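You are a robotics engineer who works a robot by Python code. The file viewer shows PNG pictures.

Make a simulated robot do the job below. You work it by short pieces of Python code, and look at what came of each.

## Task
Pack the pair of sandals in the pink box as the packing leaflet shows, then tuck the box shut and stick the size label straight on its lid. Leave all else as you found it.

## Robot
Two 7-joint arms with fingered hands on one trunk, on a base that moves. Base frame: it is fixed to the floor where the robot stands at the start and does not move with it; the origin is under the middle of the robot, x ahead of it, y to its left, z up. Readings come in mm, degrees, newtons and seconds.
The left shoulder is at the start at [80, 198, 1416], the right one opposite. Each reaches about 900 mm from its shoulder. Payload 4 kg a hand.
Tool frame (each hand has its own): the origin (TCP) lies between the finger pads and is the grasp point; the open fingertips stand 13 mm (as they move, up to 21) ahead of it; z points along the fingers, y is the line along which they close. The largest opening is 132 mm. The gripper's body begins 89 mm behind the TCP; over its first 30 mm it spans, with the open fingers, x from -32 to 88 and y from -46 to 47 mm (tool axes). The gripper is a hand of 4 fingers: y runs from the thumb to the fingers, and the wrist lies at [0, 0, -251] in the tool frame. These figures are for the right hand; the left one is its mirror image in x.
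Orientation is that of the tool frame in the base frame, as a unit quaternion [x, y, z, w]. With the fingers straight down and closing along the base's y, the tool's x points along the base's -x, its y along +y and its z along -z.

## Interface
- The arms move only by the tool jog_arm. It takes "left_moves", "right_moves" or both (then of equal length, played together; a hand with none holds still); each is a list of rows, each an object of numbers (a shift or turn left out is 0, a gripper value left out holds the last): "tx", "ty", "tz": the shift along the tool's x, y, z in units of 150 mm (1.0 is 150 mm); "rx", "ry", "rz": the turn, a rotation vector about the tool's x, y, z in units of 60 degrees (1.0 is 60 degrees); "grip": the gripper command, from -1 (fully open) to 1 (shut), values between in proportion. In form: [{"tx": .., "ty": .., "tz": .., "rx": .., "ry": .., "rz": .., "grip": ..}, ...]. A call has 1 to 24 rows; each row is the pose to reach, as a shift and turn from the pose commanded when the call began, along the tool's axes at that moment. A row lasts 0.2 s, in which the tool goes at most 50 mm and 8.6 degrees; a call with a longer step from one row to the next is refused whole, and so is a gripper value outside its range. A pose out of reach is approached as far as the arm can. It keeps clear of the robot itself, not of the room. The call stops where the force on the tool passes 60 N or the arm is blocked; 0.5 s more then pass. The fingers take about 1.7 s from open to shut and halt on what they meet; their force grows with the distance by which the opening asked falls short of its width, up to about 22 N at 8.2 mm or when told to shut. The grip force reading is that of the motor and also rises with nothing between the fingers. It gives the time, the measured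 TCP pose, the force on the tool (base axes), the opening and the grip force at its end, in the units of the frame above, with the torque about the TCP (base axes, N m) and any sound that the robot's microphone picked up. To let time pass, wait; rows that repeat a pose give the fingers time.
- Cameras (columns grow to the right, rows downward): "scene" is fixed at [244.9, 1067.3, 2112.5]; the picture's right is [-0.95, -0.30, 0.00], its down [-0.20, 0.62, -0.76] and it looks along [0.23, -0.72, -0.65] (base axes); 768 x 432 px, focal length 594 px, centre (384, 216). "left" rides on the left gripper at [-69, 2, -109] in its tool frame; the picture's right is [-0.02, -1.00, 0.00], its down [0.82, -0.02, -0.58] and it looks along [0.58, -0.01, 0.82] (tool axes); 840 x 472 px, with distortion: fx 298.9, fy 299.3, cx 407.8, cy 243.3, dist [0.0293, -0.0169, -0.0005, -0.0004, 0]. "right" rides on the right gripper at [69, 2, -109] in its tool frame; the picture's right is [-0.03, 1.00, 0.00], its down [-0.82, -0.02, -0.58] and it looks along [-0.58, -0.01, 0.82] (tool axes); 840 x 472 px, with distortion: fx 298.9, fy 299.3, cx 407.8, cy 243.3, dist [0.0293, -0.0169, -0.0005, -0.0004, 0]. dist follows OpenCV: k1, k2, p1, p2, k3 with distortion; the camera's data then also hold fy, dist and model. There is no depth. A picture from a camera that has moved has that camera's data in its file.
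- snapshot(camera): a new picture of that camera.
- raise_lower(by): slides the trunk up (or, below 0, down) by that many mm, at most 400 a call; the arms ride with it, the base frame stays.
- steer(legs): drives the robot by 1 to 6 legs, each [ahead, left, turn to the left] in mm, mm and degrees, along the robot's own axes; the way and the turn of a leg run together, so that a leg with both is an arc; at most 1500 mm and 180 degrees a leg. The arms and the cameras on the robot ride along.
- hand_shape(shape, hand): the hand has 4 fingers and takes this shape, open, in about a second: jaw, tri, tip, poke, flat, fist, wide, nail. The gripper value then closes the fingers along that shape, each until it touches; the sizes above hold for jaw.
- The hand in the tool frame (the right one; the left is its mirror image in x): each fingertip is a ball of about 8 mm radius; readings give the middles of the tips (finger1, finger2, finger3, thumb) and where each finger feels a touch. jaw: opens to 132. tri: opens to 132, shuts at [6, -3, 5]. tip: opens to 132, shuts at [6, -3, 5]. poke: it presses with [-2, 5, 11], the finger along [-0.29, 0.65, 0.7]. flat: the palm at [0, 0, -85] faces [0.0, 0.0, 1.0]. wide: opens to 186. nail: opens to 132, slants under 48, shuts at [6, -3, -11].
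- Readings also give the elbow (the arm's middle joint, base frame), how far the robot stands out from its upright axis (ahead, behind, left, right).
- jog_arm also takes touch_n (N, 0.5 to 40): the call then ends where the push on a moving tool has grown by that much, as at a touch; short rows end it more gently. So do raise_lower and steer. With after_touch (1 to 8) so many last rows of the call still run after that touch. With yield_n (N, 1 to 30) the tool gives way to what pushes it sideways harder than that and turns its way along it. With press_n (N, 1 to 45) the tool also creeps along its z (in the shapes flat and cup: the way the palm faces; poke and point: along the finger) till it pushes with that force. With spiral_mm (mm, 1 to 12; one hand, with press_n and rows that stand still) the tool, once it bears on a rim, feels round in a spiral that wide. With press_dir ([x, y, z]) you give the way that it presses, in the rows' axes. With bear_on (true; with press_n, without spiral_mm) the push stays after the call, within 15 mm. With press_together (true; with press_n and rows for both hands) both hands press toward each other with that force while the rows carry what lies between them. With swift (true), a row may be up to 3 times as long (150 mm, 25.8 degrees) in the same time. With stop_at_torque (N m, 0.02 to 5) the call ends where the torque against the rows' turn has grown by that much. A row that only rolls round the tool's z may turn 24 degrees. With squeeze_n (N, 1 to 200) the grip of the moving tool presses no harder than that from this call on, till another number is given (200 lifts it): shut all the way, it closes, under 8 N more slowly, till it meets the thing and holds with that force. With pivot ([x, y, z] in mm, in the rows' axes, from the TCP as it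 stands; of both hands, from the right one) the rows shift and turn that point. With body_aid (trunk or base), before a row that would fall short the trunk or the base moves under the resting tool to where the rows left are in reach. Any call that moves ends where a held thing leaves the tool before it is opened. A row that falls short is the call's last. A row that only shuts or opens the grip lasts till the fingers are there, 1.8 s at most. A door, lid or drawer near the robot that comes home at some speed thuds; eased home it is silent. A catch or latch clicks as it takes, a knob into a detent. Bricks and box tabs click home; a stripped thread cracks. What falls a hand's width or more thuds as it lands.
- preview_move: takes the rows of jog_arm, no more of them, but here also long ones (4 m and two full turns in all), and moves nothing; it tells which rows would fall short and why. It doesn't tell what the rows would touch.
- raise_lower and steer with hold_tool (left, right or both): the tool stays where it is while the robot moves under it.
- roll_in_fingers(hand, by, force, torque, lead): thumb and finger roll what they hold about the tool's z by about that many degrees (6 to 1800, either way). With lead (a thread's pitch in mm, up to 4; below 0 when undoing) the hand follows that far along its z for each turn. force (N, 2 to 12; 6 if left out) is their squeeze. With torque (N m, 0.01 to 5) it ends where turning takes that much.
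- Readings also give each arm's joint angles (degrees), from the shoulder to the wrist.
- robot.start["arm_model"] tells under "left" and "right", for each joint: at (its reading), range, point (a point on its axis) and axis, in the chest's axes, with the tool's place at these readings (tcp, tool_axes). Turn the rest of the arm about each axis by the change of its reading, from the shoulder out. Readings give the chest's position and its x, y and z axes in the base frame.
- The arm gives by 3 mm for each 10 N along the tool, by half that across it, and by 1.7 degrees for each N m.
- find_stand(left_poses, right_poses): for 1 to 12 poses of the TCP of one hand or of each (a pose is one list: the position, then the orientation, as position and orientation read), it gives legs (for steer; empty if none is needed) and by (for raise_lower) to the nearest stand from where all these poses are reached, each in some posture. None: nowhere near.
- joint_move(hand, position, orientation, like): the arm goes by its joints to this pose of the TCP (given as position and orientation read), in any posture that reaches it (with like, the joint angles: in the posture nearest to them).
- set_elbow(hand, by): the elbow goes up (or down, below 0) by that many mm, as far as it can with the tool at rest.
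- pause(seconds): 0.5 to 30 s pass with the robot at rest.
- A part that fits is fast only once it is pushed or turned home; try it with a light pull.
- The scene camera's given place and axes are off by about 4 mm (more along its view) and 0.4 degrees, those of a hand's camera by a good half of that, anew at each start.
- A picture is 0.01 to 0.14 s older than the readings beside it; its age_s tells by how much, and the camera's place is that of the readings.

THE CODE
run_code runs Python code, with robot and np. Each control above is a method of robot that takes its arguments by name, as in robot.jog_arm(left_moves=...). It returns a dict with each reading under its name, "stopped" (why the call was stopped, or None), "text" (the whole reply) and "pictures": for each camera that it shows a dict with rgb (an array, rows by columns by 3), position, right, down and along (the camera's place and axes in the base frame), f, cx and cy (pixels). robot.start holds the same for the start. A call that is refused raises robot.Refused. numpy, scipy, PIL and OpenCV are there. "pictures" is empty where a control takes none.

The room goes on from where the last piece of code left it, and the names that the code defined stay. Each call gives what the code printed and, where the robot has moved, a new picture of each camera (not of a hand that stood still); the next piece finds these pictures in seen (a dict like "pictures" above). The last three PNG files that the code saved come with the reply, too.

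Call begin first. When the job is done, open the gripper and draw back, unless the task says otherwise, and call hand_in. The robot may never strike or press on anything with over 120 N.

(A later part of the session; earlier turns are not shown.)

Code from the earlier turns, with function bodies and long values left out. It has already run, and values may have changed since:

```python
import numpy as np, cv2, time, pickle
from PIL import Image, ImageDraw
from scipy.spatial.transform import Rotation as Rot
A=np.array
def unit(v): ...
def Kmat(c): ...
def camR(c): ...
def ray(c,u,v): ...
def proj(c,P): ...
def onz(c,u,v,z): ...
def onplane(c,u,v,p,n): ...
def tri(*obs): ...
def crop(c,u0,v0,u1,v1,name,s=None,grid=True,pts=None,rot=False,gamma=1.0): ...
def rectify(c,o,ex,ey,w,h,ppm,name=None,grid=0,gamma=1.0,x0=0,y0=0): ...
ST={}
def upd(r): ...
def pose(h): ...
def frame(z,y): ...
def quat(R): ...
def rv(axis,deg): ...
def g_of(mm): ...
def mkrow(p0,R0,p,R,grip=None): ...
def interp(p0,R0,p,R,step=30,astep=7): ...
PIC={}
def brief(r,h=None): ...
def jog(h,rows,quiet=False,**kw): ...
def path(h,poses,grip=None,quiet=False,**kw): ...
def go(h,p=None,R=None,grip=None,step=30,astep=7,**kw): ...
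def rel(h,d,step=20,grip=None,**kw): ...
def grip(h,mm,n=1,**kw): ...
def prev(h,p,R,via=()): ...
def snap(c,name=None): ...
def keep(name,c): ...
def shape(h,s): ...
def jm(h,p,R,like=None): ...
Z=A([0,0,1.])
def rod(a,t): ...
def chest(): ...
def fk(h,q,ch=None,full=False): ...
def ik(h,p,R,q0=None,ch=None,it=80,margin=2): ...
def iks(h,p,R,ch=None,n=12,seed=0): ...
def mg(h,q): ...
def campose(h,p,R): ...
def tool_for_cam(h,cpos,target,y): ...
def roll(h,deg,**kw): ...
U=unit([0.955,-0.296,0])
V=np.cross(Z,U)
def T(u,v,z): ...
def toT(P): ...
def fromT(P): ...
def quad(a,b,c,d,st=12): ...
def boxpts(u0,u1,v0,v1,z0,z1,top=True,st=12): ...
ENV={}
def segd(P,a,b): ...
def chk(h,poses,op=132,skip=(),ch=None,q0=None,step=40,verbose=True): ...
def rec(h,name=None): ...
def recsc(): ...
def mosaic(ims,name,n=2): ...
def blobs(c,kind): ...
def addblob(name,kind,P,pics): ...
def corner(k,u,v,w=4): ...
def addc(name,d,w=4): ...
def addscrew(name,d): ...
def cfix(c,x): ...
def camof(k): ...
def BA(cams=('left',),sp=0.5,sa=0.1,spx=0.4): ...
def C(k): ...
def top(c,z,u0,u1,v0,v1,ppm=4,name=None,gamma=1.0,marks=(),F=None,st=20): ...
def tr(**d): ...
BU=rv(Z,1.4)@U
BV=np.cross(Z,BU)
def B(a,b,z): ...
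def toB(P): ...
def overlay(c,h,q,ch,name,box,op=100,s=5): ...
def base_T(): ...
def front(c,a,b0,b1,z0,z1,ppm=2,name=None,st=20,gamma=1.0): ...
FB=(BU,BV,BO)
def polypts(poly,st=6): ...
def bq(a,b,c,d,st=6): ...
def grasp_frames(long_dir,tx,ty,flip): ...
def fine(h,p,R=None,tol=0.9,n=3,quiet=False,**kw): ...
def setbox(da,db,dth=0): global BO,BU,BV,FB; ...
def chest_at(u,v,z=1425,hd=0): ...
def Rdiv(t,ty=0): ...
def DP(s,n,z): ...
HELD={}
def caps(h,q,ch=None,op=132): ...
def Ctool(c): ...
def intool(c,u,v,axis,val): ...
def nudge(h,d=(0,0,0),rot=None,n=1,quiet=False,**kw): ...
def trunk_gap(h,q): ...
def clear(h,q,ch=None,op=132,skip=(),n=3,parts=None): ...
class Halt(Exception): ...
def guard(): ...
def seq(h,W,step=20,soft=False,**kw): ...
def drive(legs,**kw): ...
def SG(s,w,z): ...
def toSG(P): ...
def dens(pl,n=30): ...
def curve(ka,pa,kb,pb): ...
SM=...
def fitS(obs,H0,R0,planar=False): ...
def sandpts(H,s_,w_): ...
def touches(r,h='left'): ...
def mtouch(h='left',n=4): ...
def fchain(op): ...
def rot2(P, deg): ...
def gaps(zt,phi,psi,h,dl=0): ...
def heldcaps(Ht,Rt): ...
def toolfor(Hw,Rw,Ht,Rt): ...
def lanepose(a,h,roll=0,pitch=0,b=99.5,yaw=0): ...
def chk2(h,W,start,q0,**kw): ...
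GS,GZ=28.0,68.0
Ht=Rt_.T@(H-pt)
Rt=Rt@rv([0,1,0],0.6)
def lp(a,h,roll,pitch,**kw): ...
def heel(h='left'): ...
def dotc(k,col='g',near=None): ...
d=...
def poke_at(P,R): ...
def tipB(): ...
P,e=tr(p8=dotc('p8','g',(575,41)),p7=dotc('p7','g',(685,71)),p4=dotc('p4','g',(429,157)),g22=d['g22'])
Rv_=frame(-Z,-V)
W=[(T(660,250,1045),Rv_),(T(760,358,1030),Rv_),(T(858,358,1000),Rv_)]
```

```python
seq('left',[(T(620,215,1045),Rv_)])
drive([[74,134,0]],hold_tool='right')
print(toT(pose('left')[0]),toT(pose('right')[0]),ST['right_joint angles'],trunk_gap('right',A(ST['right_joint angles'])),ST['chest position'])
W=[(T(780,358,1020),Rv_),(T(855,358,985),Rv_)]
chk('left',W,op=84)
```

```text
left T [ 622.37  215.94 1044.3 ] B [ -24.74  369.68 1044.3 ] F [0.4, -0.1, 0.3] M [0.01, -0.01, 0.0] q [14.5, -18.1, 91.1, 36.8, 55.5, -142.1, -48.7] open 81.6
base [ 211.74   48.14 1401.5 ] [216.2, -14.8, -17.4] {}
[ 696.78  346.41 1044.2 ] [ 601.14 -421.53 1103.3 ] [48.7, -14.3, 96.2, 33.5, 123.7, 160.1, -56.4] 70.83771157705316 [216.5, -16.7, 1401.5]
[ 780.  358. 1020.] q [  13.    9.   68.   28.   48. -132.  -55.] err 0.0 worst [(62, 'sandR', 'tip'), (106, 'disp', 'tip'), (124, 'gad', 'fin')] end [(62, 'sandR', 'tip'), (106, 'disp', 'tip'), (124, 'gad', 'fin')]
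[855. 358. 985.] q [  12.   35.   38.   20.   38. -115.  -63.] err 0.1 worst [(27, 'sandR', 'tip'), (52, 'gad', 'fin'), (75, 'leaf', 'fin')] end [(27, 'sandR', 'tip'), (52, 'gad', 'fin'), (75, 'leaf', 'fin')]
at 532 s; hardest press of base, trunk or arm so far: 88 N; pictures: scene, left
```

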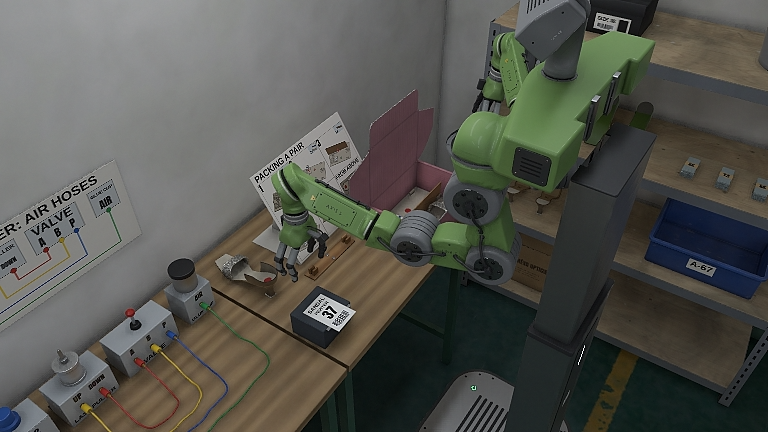

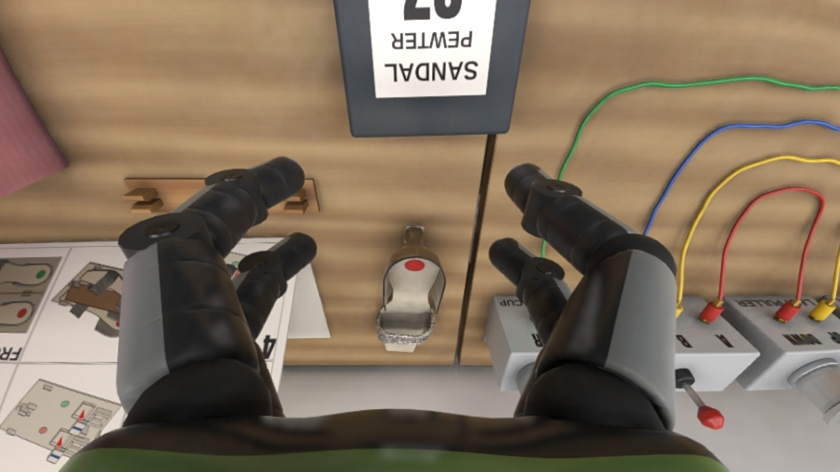

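```python
rec('left','r0')
seq('left',W); rec('left','r1')
crop(C('r1'),320,90,500,350,'/tmp/a.png',s=4)
crop(C('r0'),360,210,460,360,'/tmp/b.png',s=6)
```

```text
left T [856.37 357.77 985.3 ] B [212.65 505.75 985.3 ] F [0.3, 0.0, -0.5] M [-0.01, -0.01, -0.02] q [11.6, 34.6, 39.8, 19.8, 38.4, -115.1, -63.2] open 81.6
at 535 s; hardest press of base, trunk or arm so far: 88 N; pictures: scene, left, a.png, b.png
```

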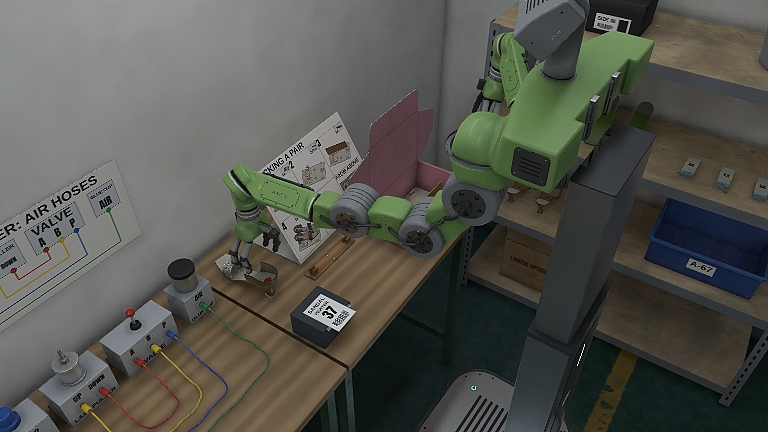

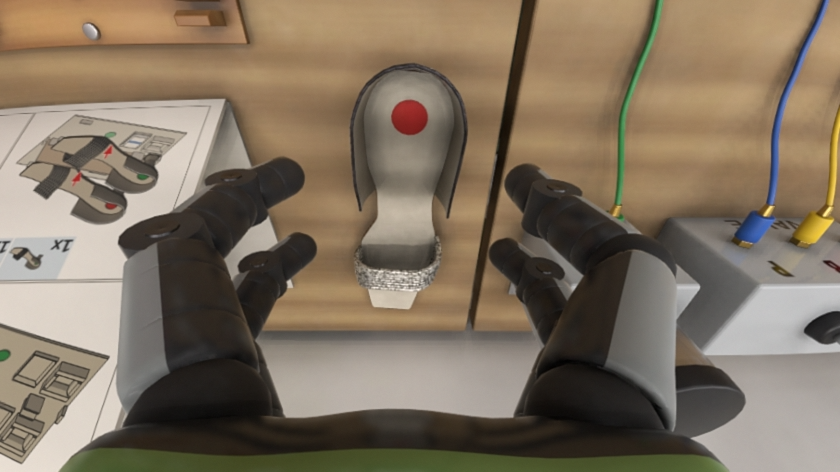

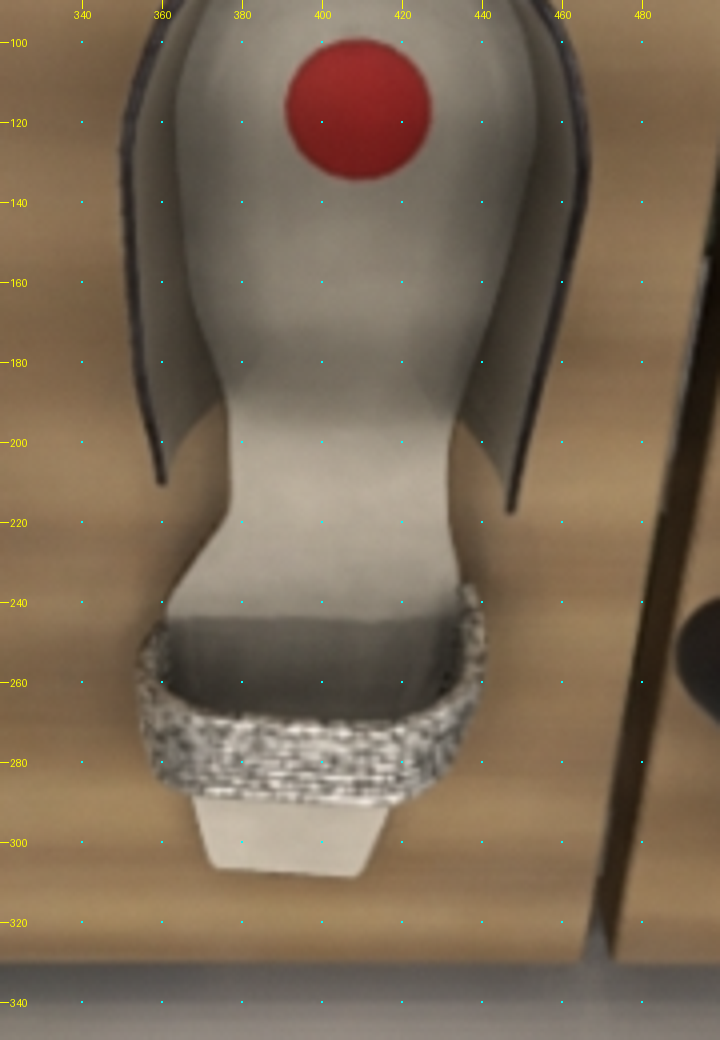

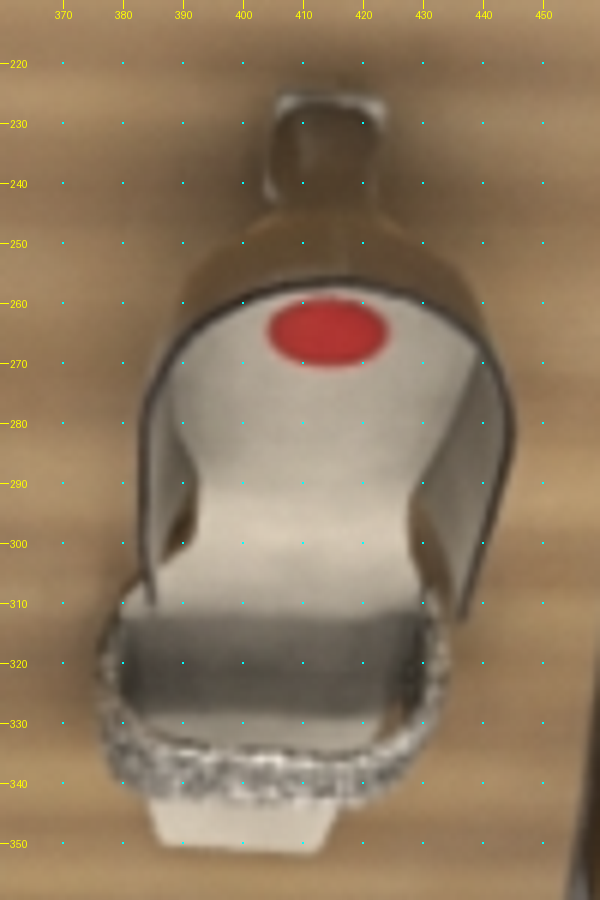

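```python
c=C('r1'); c0=C('r0')
obs=[(c,'toeL',409,309),(c,'toeR',372.5,306.3),(c,'dot',409.2,116.8),(c,'cupLtop',447.3,218),(c,'cupRtop',360,210.5),
(c0,'toeL',412.5,351.7),(c0,'toeR',386.5,350.3),(c0,'dot',414.2,264.8),(c0,'cupLtop',436.5,313),(c0,'cupRtop',384.5,310),(c0,'heelLB',423.5,225.5),(c0,'heelRB',405.5,225)]
H,Rs_=fitS(obs,T(828,358,850),np.column_stack([U,V,Z]),planar=True); print(toT(H),toT(Rs_[:,0]))
H1,Rs1=fitS(obs[:5],H,Rs_,planar=True); print(toT(H1),toT(Rs1[:,0]))
P,e=tr(r0=(414.2,264.8),r1=(409.2,116.8)); print(toT(P),e)
HG=H1; sG=Rs1[:,0]; wG=Rs1[:,1]; ENV['sandR']=sandpts(HG,sG,wG)
Rpick=frame(-Z,-wG); ppick=SG(GS,0,GZ)
q_p=chk('left',[(ppick+Z*40,Rpick),(ppick,Rpick)],op=84,skip=('sandR',))
HELD['left']=[(a,b,r) for n,a,b,r in heldcaps(Ht,Rt)]
Wb=[(ppick+Z*130,Rpick),(T(700,350,1052),Rpick),(T(600,300,1052),frame(-Z,unit(-U-V))),(T(600,150,1052),frame(-Z,-U)),(B(-20,90,1052),frame(-Z,-BU)),lp(50.5,128,-6.5,4.2),lp(50.5,16,-6.5,4.2)]
try: chk2('left',Wb,(ppick+Z*25,Rpick),q_p,op=54,skip=('sandR',))
finally: HELD.pop('left')
```

```text
res px [[0.9, -0.1], [1.1, 0.2], [1.9, 0.5], [-1.9, -0.1], [-2.5, 0.1], [0.5, 0.4], [0.6, 0.3], [1.2, -0.1], [-0.9, 0.6], [-1.2, 0.2], [1.1, -0.6], [0.7, -1.6]]
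[826.99 359.61 850.  ] [ 1.   -0.07  0.  ]
res px [[0.8, -0.2], [1.0, 0.1], [2.4, 0.3], [-1.6, -0.2], [-2.2, -0.1]]
[826.86 359.91 850.  ] [ 1.   -0.07  0.  ]
[828.64 358.76 908.08] [0.08 0.08]
[854.8  357.97 958.  ] q [  12.   36.   34.   21.   36. -111.  -69.] err 0.0 worst [(49, 'gad', 'fin'), (70, 'leaf', 'fin'), (95, 'table', 'tip')] end [(49, 'gad', 'fin'), (70, 'leaf', 'fin'), (95, 'table', 'tip')]
[854.8  357.97 918.  ] q [  12.   39.   26.   21.   32. -103.  -73.] err 0.1 worst [(49, 'gad', 'fin'), (55, 'table', 'tip'), (65, 'leaf', 'fin')] end [(49, 'gad', 'fin'), (55, 'table', 'tip'), (65, 'leaf', 'fin')]
[ 854.8   357.97 1048.  ] q [  12.   35.   48.   18.   44. -125.  -61.] err 0.0 worst [(9, 'table', 'held'), (50, 'gad', 'held'), (63, 'wall', 'held')] end [(50, 'gad', 'held'), (63, 'wall', 'held'), (86, 'leaf', 'held')]
[ 700.  350. 1052.] q [  15.  -17.   93.   34.   55. -141.  -53.] err 0.1 worst [(52, 'gad', 'held'), (76, 'leaf', 'held'), (102, 'wall', 'held')] end [(54, 'disp', 'held'), (59, 'TRUNK', 'j3'), (90, 'leaf', 'held')]
[ 600.  300. 1052.] q [  10.  -47.   93.   71.   70. -160.  -75.] err 0.2 worst [(20, 'TRUNK', 'j3'), (54, 'disp', 'held'), (110, 'lid', 'held')] end [(21, 'TRUNK', 'j3'), (54, 'disp', 'held'), (89, 'lid', 'held')]
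[ 600.  150. 1052.] q [ -17.  -43.   91.   69.   72. -162.  -90.] err 0.0 worst [(16, 'box', 'held'), (43, 'sandGbox', 'held'), (65, 'div', 'held')] end [(16, 'box', 'held'), (43, 'sandGbox', 'held'), (65, 'div', 'held')]
[ 633.95  -63.54 1052.  ] q [ -42.   -1.   73.   41.   61. -149.  -75.] err 0.0 worst [(2, 'box', 'held'), (27, 'sandGbox', 'held'), (49, 'div', 'held')] end [(25, 'box', 'held'), (37, 'div', 'held'), (42, 'sandGbox', 'held')]
[ 698.1   -84.67 1049.25] q [ -42.   16.   55.   41.   47. -141.  -84.] err 0.0 worst [(0, 'lid', 'fin'), (19, 'box', 'held'), (42, 'div', 'held')] end [(0, 'lid', 'fin'), (19, 'box', 'held'), (42, 'div', 'held')]
[698.1  -84.67 937.25] q [ -42.   17.   37.   46.   34. -120.  -96.] err 0.0 worst [(-11, 'table', 'held'), (0, 'lid', 'fin'), (2, 'box', 'fin')] end [(-11, 'table', 'held'), (0, 'lid', 'fin'), (2, 'box', 'fin')]
at 535 s; hardest press of base, trunk or arm so far: 88 N; pictures: none, as the robot has not moved
```

```python
HG=HG-wG*0.4
ppick=SG(GS,0,GZ)
fine('left',ppick+Z*30,Rpick)
r=go('left',ppick,Rpick,step=10,touch_n=4,quiet=True); print(r['stopped']); fine('left',ppick,Rpick)
r=grip('left',62,quiet=True); print(ST['left_opening'],r.get('left_touch'))
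r=jog('left',[{'grip':1}]*2,squeeze_n=200)
rec('left','r2')
r=rel('left',[0,0,40],step=8,quiet=True)
r=upd(robot.pause(seconds=1)); print(r['left_mean force'], r.get('left_touch'))
c=rec('left','r3')
crop(C('r2'),300,70,510,380,'/tmp/a.png',s=3)
crop(C('r3'),300,70,510,380,'/tmp/b.png',s=3)
```

```text
left at T [854.16 358.13 948.  ] B [210.46 506.17 948.  ] F [0.1, -0.2, 0.1]
None
left at T [854.03 357.88 916.1 ] B [210.32 505.92 916.1 ] F [-1.3, -0.1, -0.5]
60.6 None
left p=[922.9  87.2 917.3] z=[-0.004, -0.001, -1.0] y=[-0.36, -0.933, 0.003] F=[0.4, -0.3, -0.6] M=[0.01, 0.11, -0.02] open=53.2 gf=21.7 | left_mean force: [0.05, 0.56, -0.19] | left_touch: [[-20.0, 30.0, 4.2], [17.8, 27.2, 4.2], [18.6, -30.4, 4.2], [-19.1, -29.4, 4.7]] | right_mean force: [-0.34, 0.04, 0.01] | left joints allow a turn about the tool's z of: [100.0, -250.0]
[0.1, 0.26, -1.94] [[-19.2, 30.3, 4.6], [17.5, 27.7, 4.1], [19.0, -31.6, 4.1], [-17.7, -28.8, 4.0]]
at 546 s; hardest press of base, trunk or arm so far: 88 N; pictures: scene, left, a.png, b.png
```

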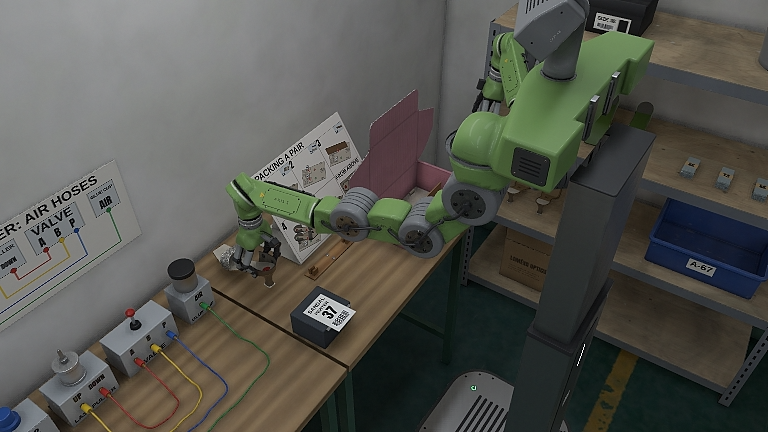

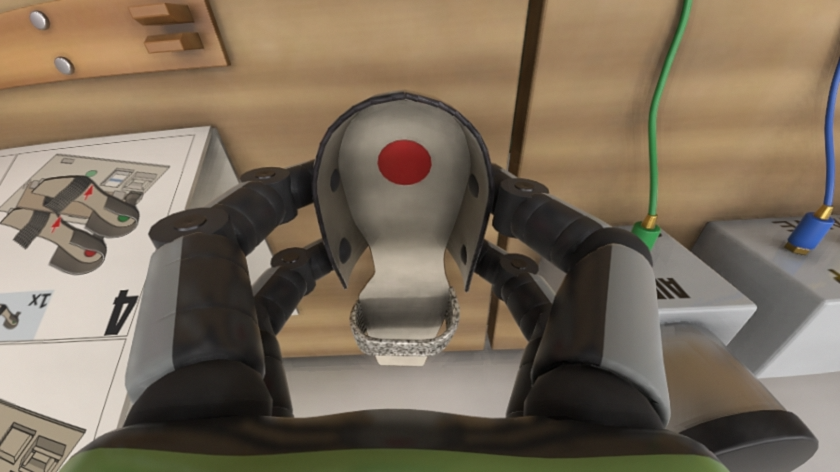

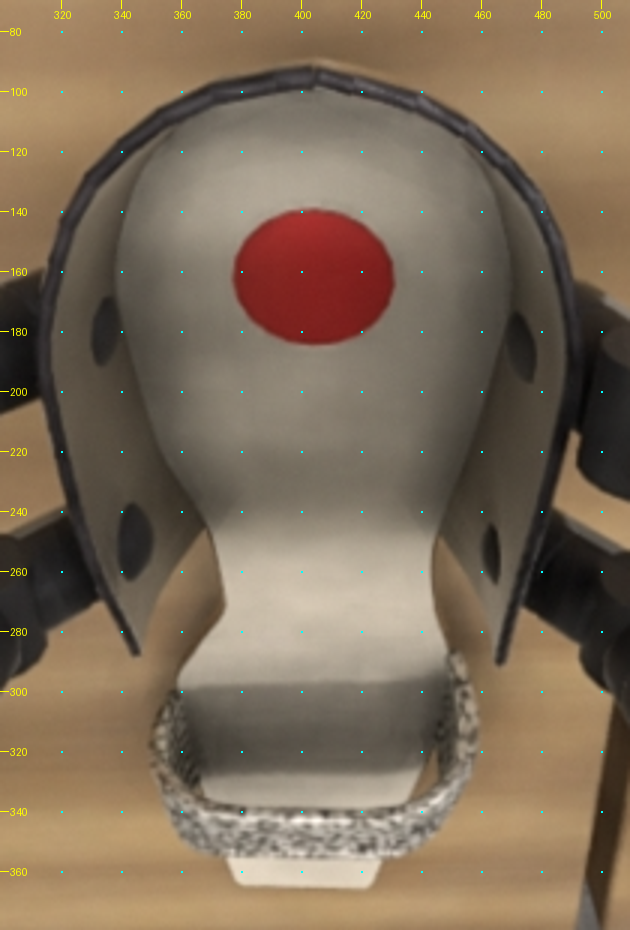

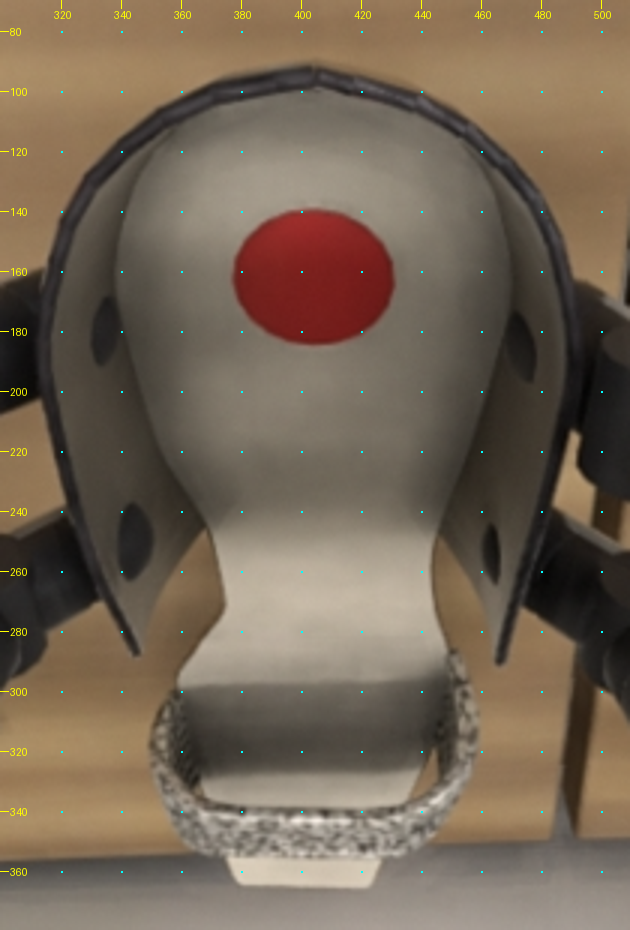

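```python
SM['dot']=(2,-0.5,57.5)
c=C('r2')
H,Rs_=fitS([(c,'toeL',423.5,365.7),(c,'toeR',379,364.5),(c,'dot',404,161.7),(c,'cupLtop',466,290.7),(c,'cupRtop',344.7,288)],HG,np.column_stack([sG,wG,Z]),planar=True)
pt,Rt_=PIC['r2']['tool']
Ht=Rt_.T@(H-pt); Rt=Rt_.T@Rs_
print(Ht, Rot.from_matrix(np.diag([1,-1,-1])@Rt).as_rotvec(degrees=True))
ENV.pop('sandR',None)
HELD['left']=[(a,b,r) for n,a,b,r in heldcaps(Ht,Rt)]
Wb=[(ppick+Z*130,Rpick),(T(700,350,1052),Rpick),(T(650,300,1052),frame(-Z,unit(-U-V))),(T(625,210,1054),frame(-Z,-U)),(T(625,100,1054),frame(-Z,-U)),(B(10,60,1054),frame(-Z,-BU))]
chk('left',Wb,op=54)
```

```text
res px [[0.4, 0.3], [1.3, 0.7], [1.8, 0.5], [-1.3, -0.7], [-1.7, -0.6]]
[-27.31  -0.21  67.4 ] [ 0.15 -0.2   0.05]
[ 854.77  357.58 1048.  ] q [  12.   35.   49.   17.   44. -125.  -61.] err 0.0 worst [(49, 'gad', 'held'), (49, 'table', 'held'), (62, 'wall', 'held')] end [(49, 'gad', 'held'), (62, 'wall', 'held'), (87, 'leaf', 'held')]
[ 700.  350. 1052.] q [  15.  -18.   93.   34.   55. -141.  -53.] err 0.1 worst [(51, 'gad', 'held'), (77, 'leaf', 'held'), (101, 'wall', 'held')] end [(55, 'disp', 'held'), (59, 'TRUNK', 'j3'), (92, 'gad', 'held')]
[ 650.  300. 1052.] q [   9.  -34.   93.   56.   65. -153.  -79.] err 0.0 worst [(30, 'TRUNK', 'j3'), (55, 'disp', 'held'), (80, 'leaf', 'held')] end [(30, 'TRUNK', 'j3'), (55, 'disp', 'held'), (85, 'lid', 'held')]
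[ 625.  210. 1054.] q [  -6.  -40.   91.   66.   72. -161. -102.] err 0.0 worst [(36, 'TRUNK', 'j3'), (53, 'lid', 'held'), (55, 'disp', 'held')] end [(40, 'box', 'held'), (68, 'sandGbox', 'held'), (69, 'TRUNK', 'j3')]
[ 625.  100. 1054.] q [ -23.  -32.   91.   57.   67. -156.  -89.] err 0.0 worst [(6, 'box', 'held'), (29, 'sandGbox', 'held'), (43, 'div', 'held')] end [(6, 'box', 'held'), (29, 'sandGbox', 'held'), (43, 'div', 'held')]
[ 664.67  -92.8  1054.  ] q [ -42.   11.   65.   34.   56. -142.  -80.] err 0.0 worst [(23, 'box', 'held'), (29, 'sandGbox', 'held'), (41, 'div', 'held')] end [(28, 'lid', 'fin'), (29, 'box', 'held'), (40, 'div', 'held')]
at 546 s; hardest press of base, trunk or arm so far: 88 N; pictures: none, as the robot has not moved
```

```python
seq('left',Wb[:-1],step=20,astep=6)
seq('left',[(B(0,30,1054),frame(-Z,-BU))],step=20)
rec('left','r4')
seq('left',[(B(20,30,1050),frame(-Z-BU*0.0,-BU))],step=20)
rec('left','r5')
mk=[[(a0-12,99.5-14),(a0+12,99.5-14),(a0+12,99.5+14),(a0-12,99.5+14)] for a0 in(-50.5,50.5)]
i1=top(C('r4'),868.5,-10,110,40,150,ppm=5,F=FB,marks=mk)
i2=top(C('r5'),868.5,-10,110,40,150,ppm=5,F=FB,marks=mk)
Image.fromarray(np.hstack([i1,i2])).save('/tmp/a.png')
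```

```text
left T [ 625.22   98.31 1054.2 ] B [ -24.76  252.02 1054.2 ] F [-0.1, -0.4, -1.5] M [0.1, -0.03, 0.02] q [-23.6, -34.2, 95.9, 52.5, 63.0, -151.4, -93.1] open 53.2
left T [ 653.41 -122.34 1055.5 ] B [  -1.98   30.75 1055.5 ] F [0.6, 0.2, -1.8] M [0.07, -0.03, 0.02] q [-45.3, 14.4, 67.9, 24.8, 51.2, -136.4, -81.7] open 53.2
left T [ 676.62 -123.94 1050.6 ] B [  21.19   28.58 1050.6 ] F [0.3, 0.5, -1.4] M [0.12, 0.0, 0.02] q [-43.4, 19.2, 62.4, 24.2, 49.8, -133.7, -85.3] open 53.2
at 560 s; hardest press of base, trunk or arm so far: 88 N; pictures: scene, left, a.png
```

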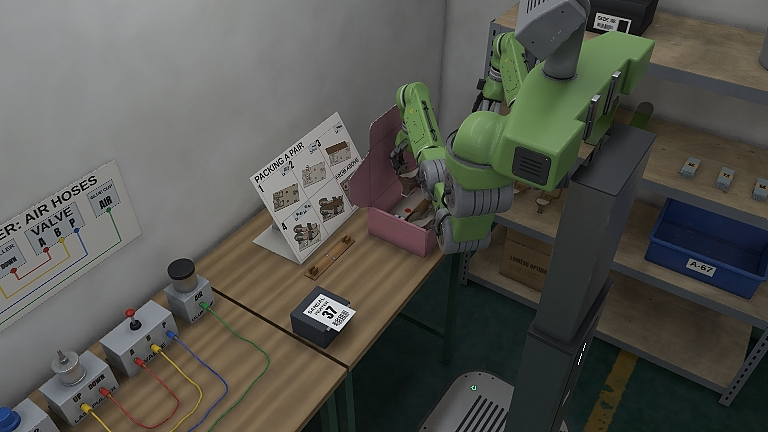

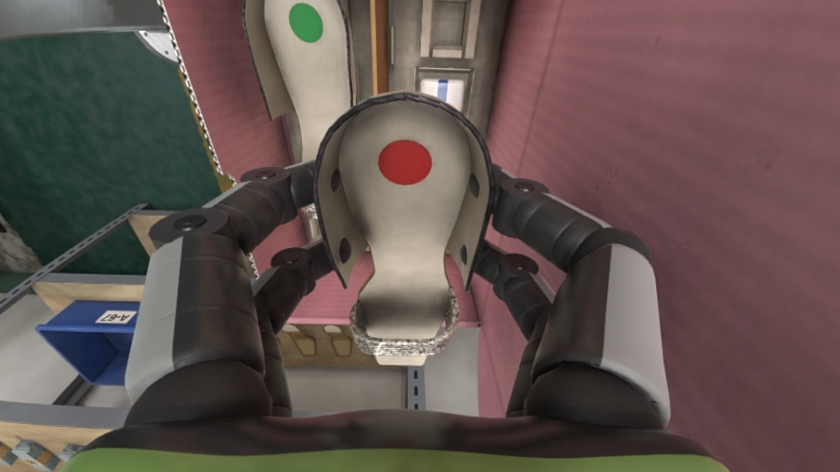

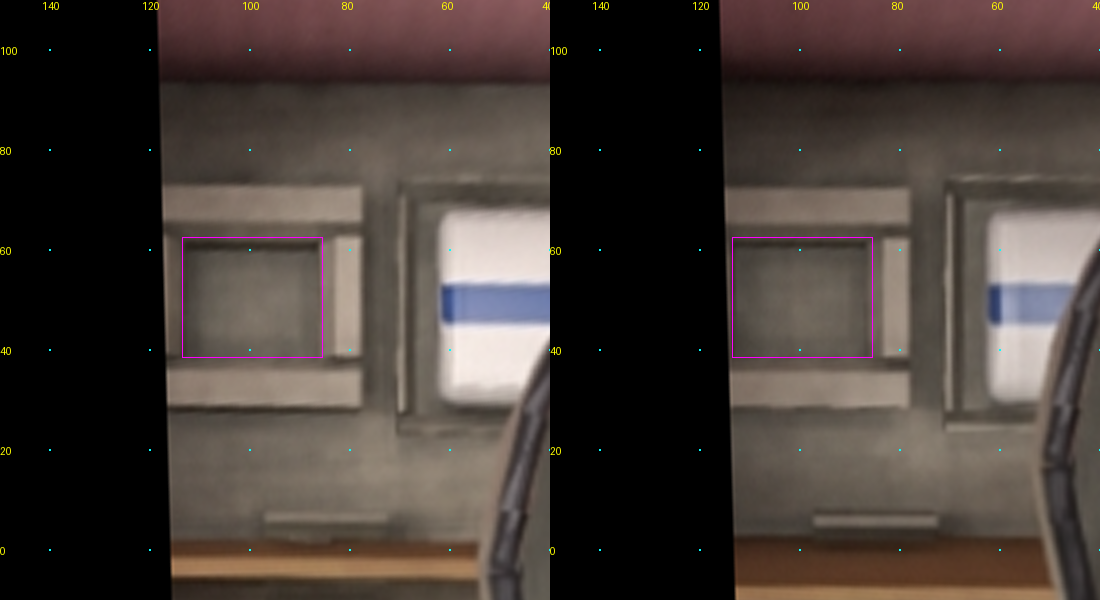

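```python
RO=-6.0;PI=3.7
seq('left',[lp(38,130,RO,PI),lp(46,126,RO,PI)],step=12); fine('left',*lp(47,122,RO,PI)); heel()
r=go('left',*lp(48,70,RO,PI),step=10,touch_n=2.5,quiet=True); print(r['stopped'],r.get('left_touch')); heel()
rec('left','r6')
if not r['stopped']:
    r=go('left',*lp(50,32,RO,PI),step=8,touch_n=2.5,quiet=True); print(r['stopped'],r.get('left_touch')); heel()
    if not r['stopped']:
        fine('left',*lp(50.3,28,RO,PI),tol=0.7,touch_n=2.5); heel()
r=upd(robot.pause(seconds=1)); print(r['left_mean force'],r['left_moment'],r.get('left_touch'))
rec('left','r7');None
```

```text
left T [ 693.08  -83.14 1045.8 ] B [  38.64   68.97 1045.8 ] F [-0.7, 0.8, -1.8] M [0.12, -0.03, 0.04] q [-42.3, 12.7, 65.4, 29.7, 42.8, -134.5, -87.4] open 53.2
left at T [ 694.13  -84.49 1042.8 ] B [  39.65   67.59 1042.8 ] F [-0.9, 0.1, -2.5]
heel B [ 46.66  99.73 122.44] ball [ 47.46 -74.85 110.36] rpy [6.05 3.96 0.26] F [-0.9, 0.1, -2.5] M [0.08, -0.02, -0.01]
None [[-19.0, 30.4, 4.1], [18.0, 28.1, 4.0], [20.1, -30.6, 3.9], [-18.1, -30.1, 4.2]]
heel B [47.3  98.54 68.91] ball [ 48.02 -76.11  57.94] rpy [5.78 3.59 0.24] F [-0.9, 0.2, -1.2] M [0.12, -0.04, 0.05]
None [[-18.9, 29.3, 3.9], [18.4, 28.1, 4.3], [18.7, -31.1, 3.9], [-17.9, -29.6, 3.8]]
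heel B [ 51.81 100.53  34.01] ball [ 54.59 -74.07  22.59] rpy [5.93 3.74 0.91] F [-0.8, 0.4, -2.3] M [0.07, -0.07, 0.04]
left at T [696.23 -85.51 948.3 ] B [ 41.73  66.52 948.3 ] F [0.4, -0.7, -2.6]
heel B [48.71 98.3  27.77] ball [ 49.96 -76.35  16.69] rpy [6.1  3.63 0.41] F [0.4, -0.7, -2.6] M [0.11, -0.03, -0.03]
[0.43, -0.21, -2.03] [0.04, 0.02, 0.01] [[-19.2, 29.8, 4.3], [18.6, 27.3, 4.3], [18.6, -31.0, 4.4], [-18.3, -31.4, 4.5]]
at 571 s; hardest press of base, trunk or arm so far: 88 N; pictures: scene, left
```

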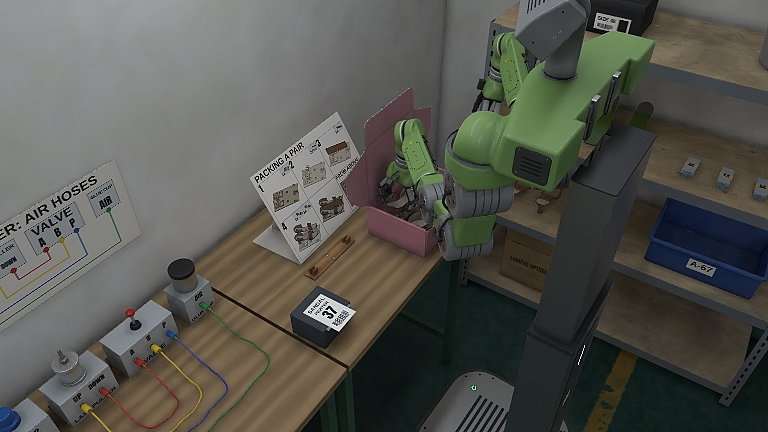

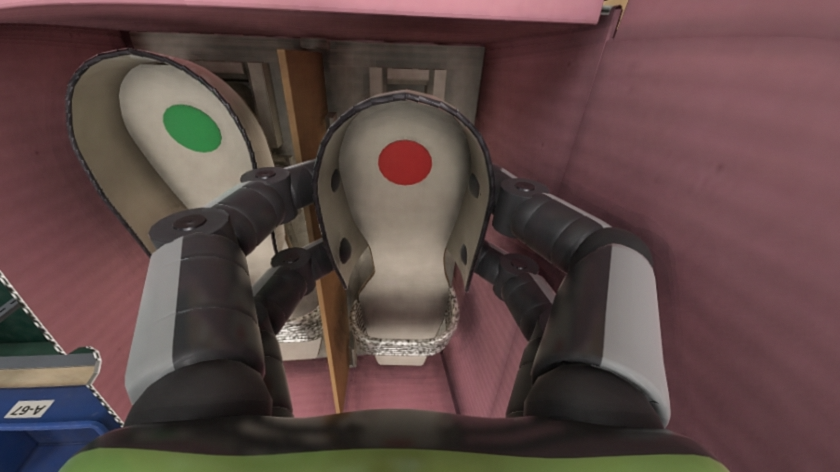

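```python
c=C('r7')
crop(c,160,30,480,190,'/tmp/a.png',s=4,gamma=0.7)
print(toB(onz(c,369.5,67.5,868.5)),toB(onz(c,446,70,868.5)))
r=nudge('left',BU*1.6+BV*1.0-Z*6,n=3,touch_n=2.5,quiet=True); heel()
r=nudge('left',-Z*6.5,n=4,touch_n=2,quiet=True); print(r['stopped']); heel()
r=upd(robot.pause(seconds=1)); print(r['left_mean force'],r['left_moment'],r.get('left_touch'))
rec('left','r8');None
```

```text
[ 29.56 120.4  868.5 ] [ 72.86 120.3  868.5 ]
heel B [52.12 99.59 22.83] ball [ 53.64 -75.07  11.99] rpy [6.19 3.55 0.5 ] F [-0.7, 0.1, -1.6] M [0.06, -0.05, 0.0]
None
heel B [53.19 99.47 15.63] ball [ 54.71 -75.18   4.79] rpy [6.19 3.55 0.5 ] F [-1.1, 0.4, -1.7] M [0.06, -0.05, -0.01]
[-1.09, 0.26, -1.62] [0.1, -0.06, -0.01] [[-19.0, 30.7, 3.6], [18.0, 27.8, 3.6], [19.3, -31.9, 3.9], [-17.6, -29.7, 3.5]]
at 574 s; hardest press of base, trunk or arm so far: 88 N; pictures: scene, left, a.png
```

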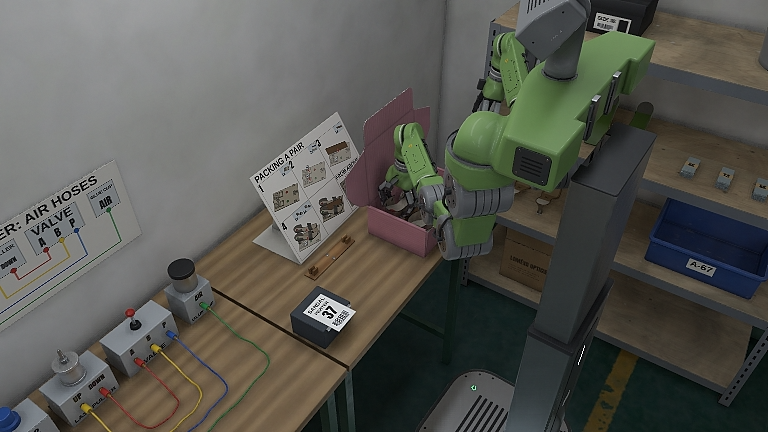

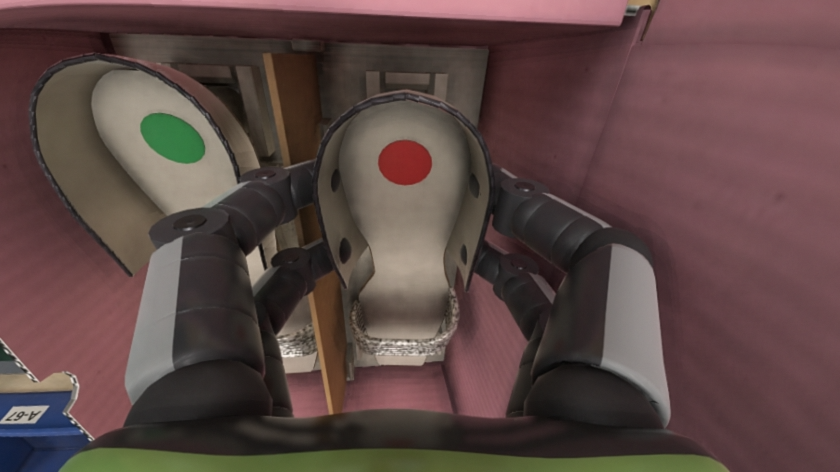

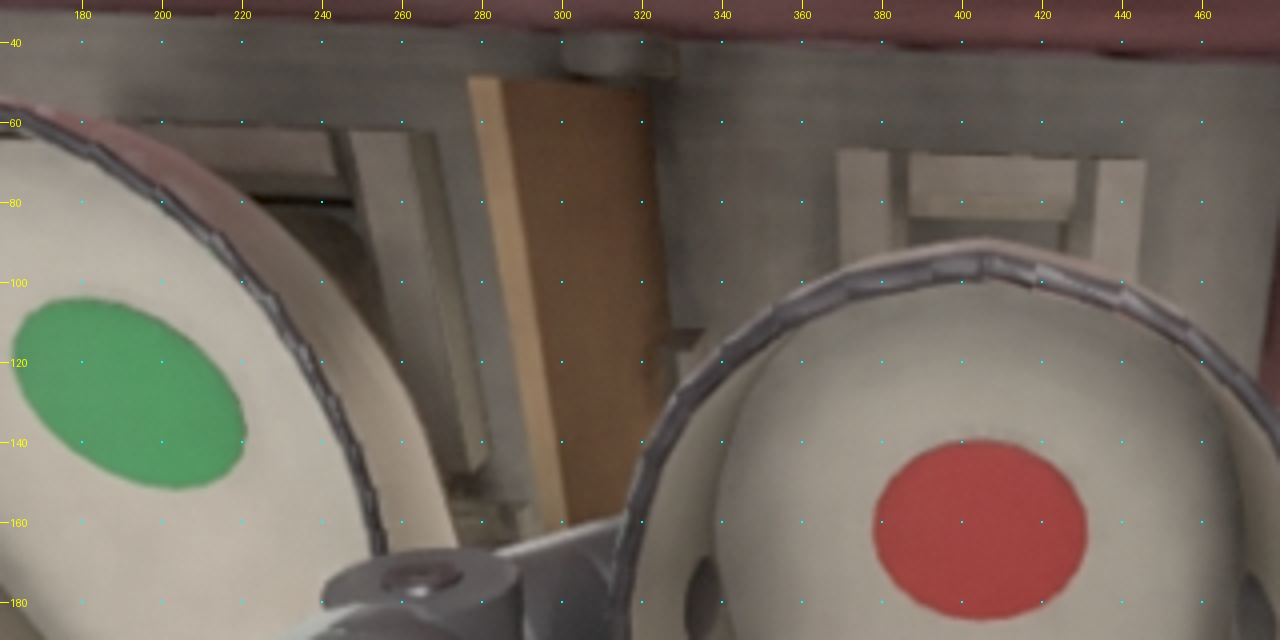

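```python
c=C('r8'); s1,s2=toB(onz(c,365.5,71,868.5)),toB(onz(c,448,74,868.5)); print(s1,s2,(s1+s2)/2)
sa_=(s1[0]+s2[0])/2
p0,R0=pose('left'); Hh=p0+R0@Ht
d_=rv(Z,-0.5)@(p0-Hh)+Hh-p0+BU*(sa_-toB(Hh)[0]-0.3)
r=nudge('left',d_,rot=[0,0,-0.5],quiet=True); heel()
r=upd(robot.pause(seconds=0.6)); print(r['left_mean force'],r['left_moment']); heel()
if abs(toB(pose('left')[0]+pose('left')[1]@Ht)[0]-sa_)<1.6:
    rows=[{'grip':g_of(mm)} for mm in (52,54,56,58,60,61,62,63,64,65,66,66.5)]
    r=jog('left',rows)
    r=upd(robot.pause(seconds=1)); print(r['left_mean force'],r['left_moment'],r.get('left_touch'),r['left_opening'])
rec('left','r9');None
```

```text
[ 29.27 120.5  868.5 ] [ 73.2  120.21 868.5 ] [ 51.23 120.36 868.5 ]
heel B [ 49.23 100.6   14.61] ball [ 49.19 -74.06   3.6 ] rpy [ 5.77  3.61 -0.02] F [0.4, 0.9, -1.9] M [0.09, 0.0, 0.01]
[0.1, 0.04, -1.55] [0.06, -0.07, -0.02]
heel B [48.65 98.95 16.26] ball [ 48.39 -75.73   5.67] rpy [ 5.95  3.47 -0.09] F [-0.1, 0.1, -1.0] M [0.06, -0.07, -0.02]
at 575 s; hardest press of base, trunk or arm so far: 88 N; pictures: scene
```

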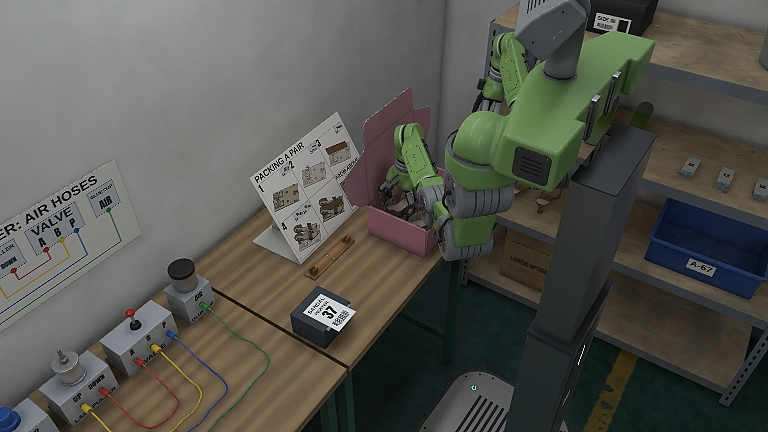

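```python
c=C('r9'); crop(c,340,50,480,120,'/tmp/a.png',s=8,gamma=0.7)
pt,Rt_=PIC['r9']['tool']; print('heel',toB(pt+Rt_@Ht)-[0,0,855.5])
print(proj(c,A([B(29.2,120.4,868.5),B(73.2,120.4,868.5)])))
```

```text
heel [48.65 98.95 16.26]
[[371.28  73.8 ]
 [454.28  75.22]]
at 575 s; hardest press of base, trunk or arm so far: 88 N; pictures: a.png
```

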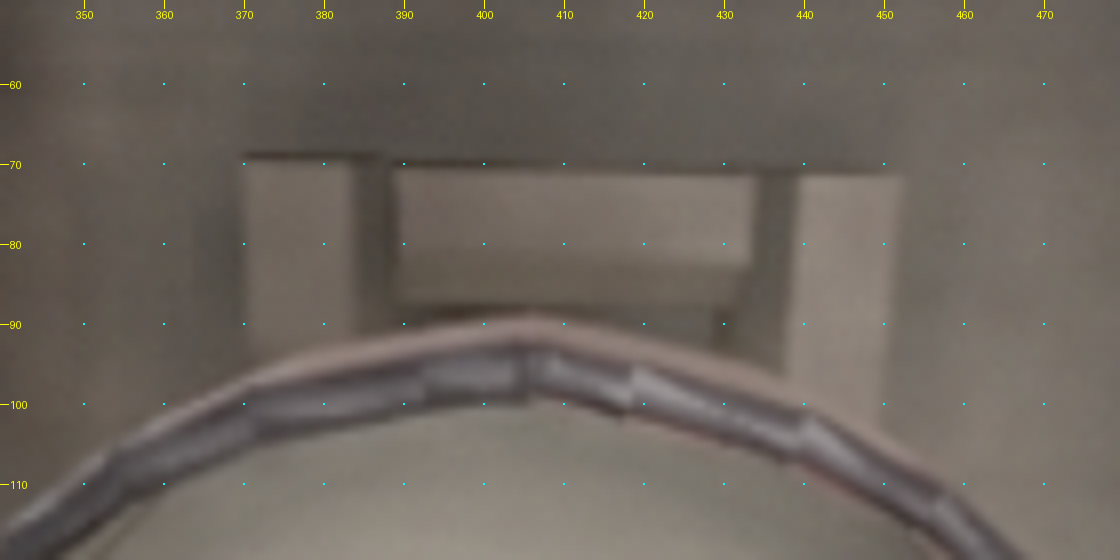

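```python
r=nudge('left',BU*1.3+BV*0.8,quiet=True); heel()
rows=[{'grip':g_of(mm)} for mm in (52,54,56,58,60,61,62,63,64,65,66,66.5)]
r=jog('left',rows)
r=upd(robot.pause(seconds=1)); print(r['left_mean force'],r['left_moment'],r.get('left_touch'),r['left_opening'])
rec('left','r10');None
```

```text
heel B [ 50.14 100.3   14.96] ball [ 49.87 -74.37   4.37] rpy [ 5.95  3.47 -0.09] F [0.0, 0.6, -2.2] M [0.06, -0.03, 0.03]
left p=[ 641.8 -285.5  936.9] z=[0.11, 0.03, -0.994] y=[-0.955, 0.279, -0.097] F=[1.5, -0.2, 1.9] M=[-0.01, 0.04, -0.01] open=67.2 gf=0.0 | left_mean force: [0.91, 0.0, -0.03] | left_touch: [[-18.0, 50.1, 5.9], [19.1, 50.2, 3.5], [17.7, -61.7, -12.2], [-17.6, -67.9, -47.1]] | right_mean force: [0.02, -0.02, 0.09] | left joints allow a turn about the tool's z of: [80.0, -270.0]
[2.31, -0.51, 2.73] [-0.02, 0.12, 0.0] [None, [19.5, 50.7, 3.6], [17.9, -62.1, -12.1], None] 67.2
at 580 s; hardest press of base, trunk or arm so far: 88 N; pictures: scene, left
```

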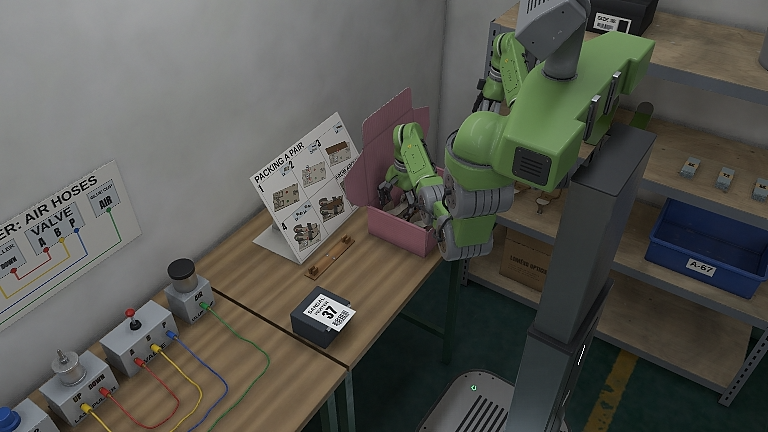

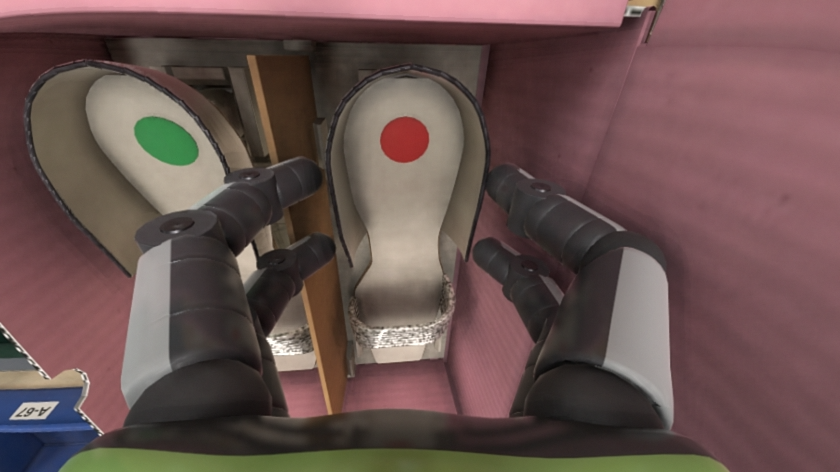

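```python
HELD.pop('left',None)
r=nudge('left',Z*10-BU*1,n=5,touch_n=6,quiet=True); print(r['stopped'],r.get('left_touch'),ST['left_ft_force'])
r=nudge('left',Z*45-BU*18,n=5,touch_n=4,quiet=True); print(r['stopped'],r.get('left_touch'),ST['left_ft_force'])
rec('left','r11')
seq('left',[(B(0,70,1030),frame(-Z,-BU))]); rec('left','r12')
seq('left',[(B(0,150,1030),frame(-Z,-BU))]); rec('left','r13')
seq('left',[(B(-20,80,1040),frame(-Z,unit(-BU-BV))),(B(10,60,1040),frame(-Z,-BV))]); grip('left',132,quiet=True); rec('left','r14')
mosaic([PIC[k]['rgb'] for k in('r12','r13')],'/tmp/a.png',n=1)
```

```text
None None [0.4, 0.7, 0.5]
None None [-0.2, 0.2, -0.4]
left T [ 654.34  -81.43 1029.9 ] B [  -0.05   71.62 1029.9 ] F [-1.1, 0.0, -0.5] M [0.01, 0.0, -0.02] q [-41.8, 4.7, 72.0, 29.9, 50.8, -135.7, -85.8] open 66.8
left T [ 652.03   -3.73 1028.9 ] B [  -0.46  149.35 1028.9 ] F [0.2, 0.6, 0.0] M [0.02, 0.02, -0.02] q [-34.3, -11.4, 82.6, 37.5, 53.9, -139.9, -89.8] open 66.8
left T [ 663.38  -92.03 1040.9 ] B [   8.73   60.8  1040.9 ] F [-0.6, -0.1, -0.8] M [0.07, 0.01, 0.01] q [-41.9, 9.3, 81.3, 9.7, 43.7, -124.6, -2.9] open 66.8
at 591 s; hardest press of base, trunk or arm so far: 88 N; pictures: scene, left, a.png
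```

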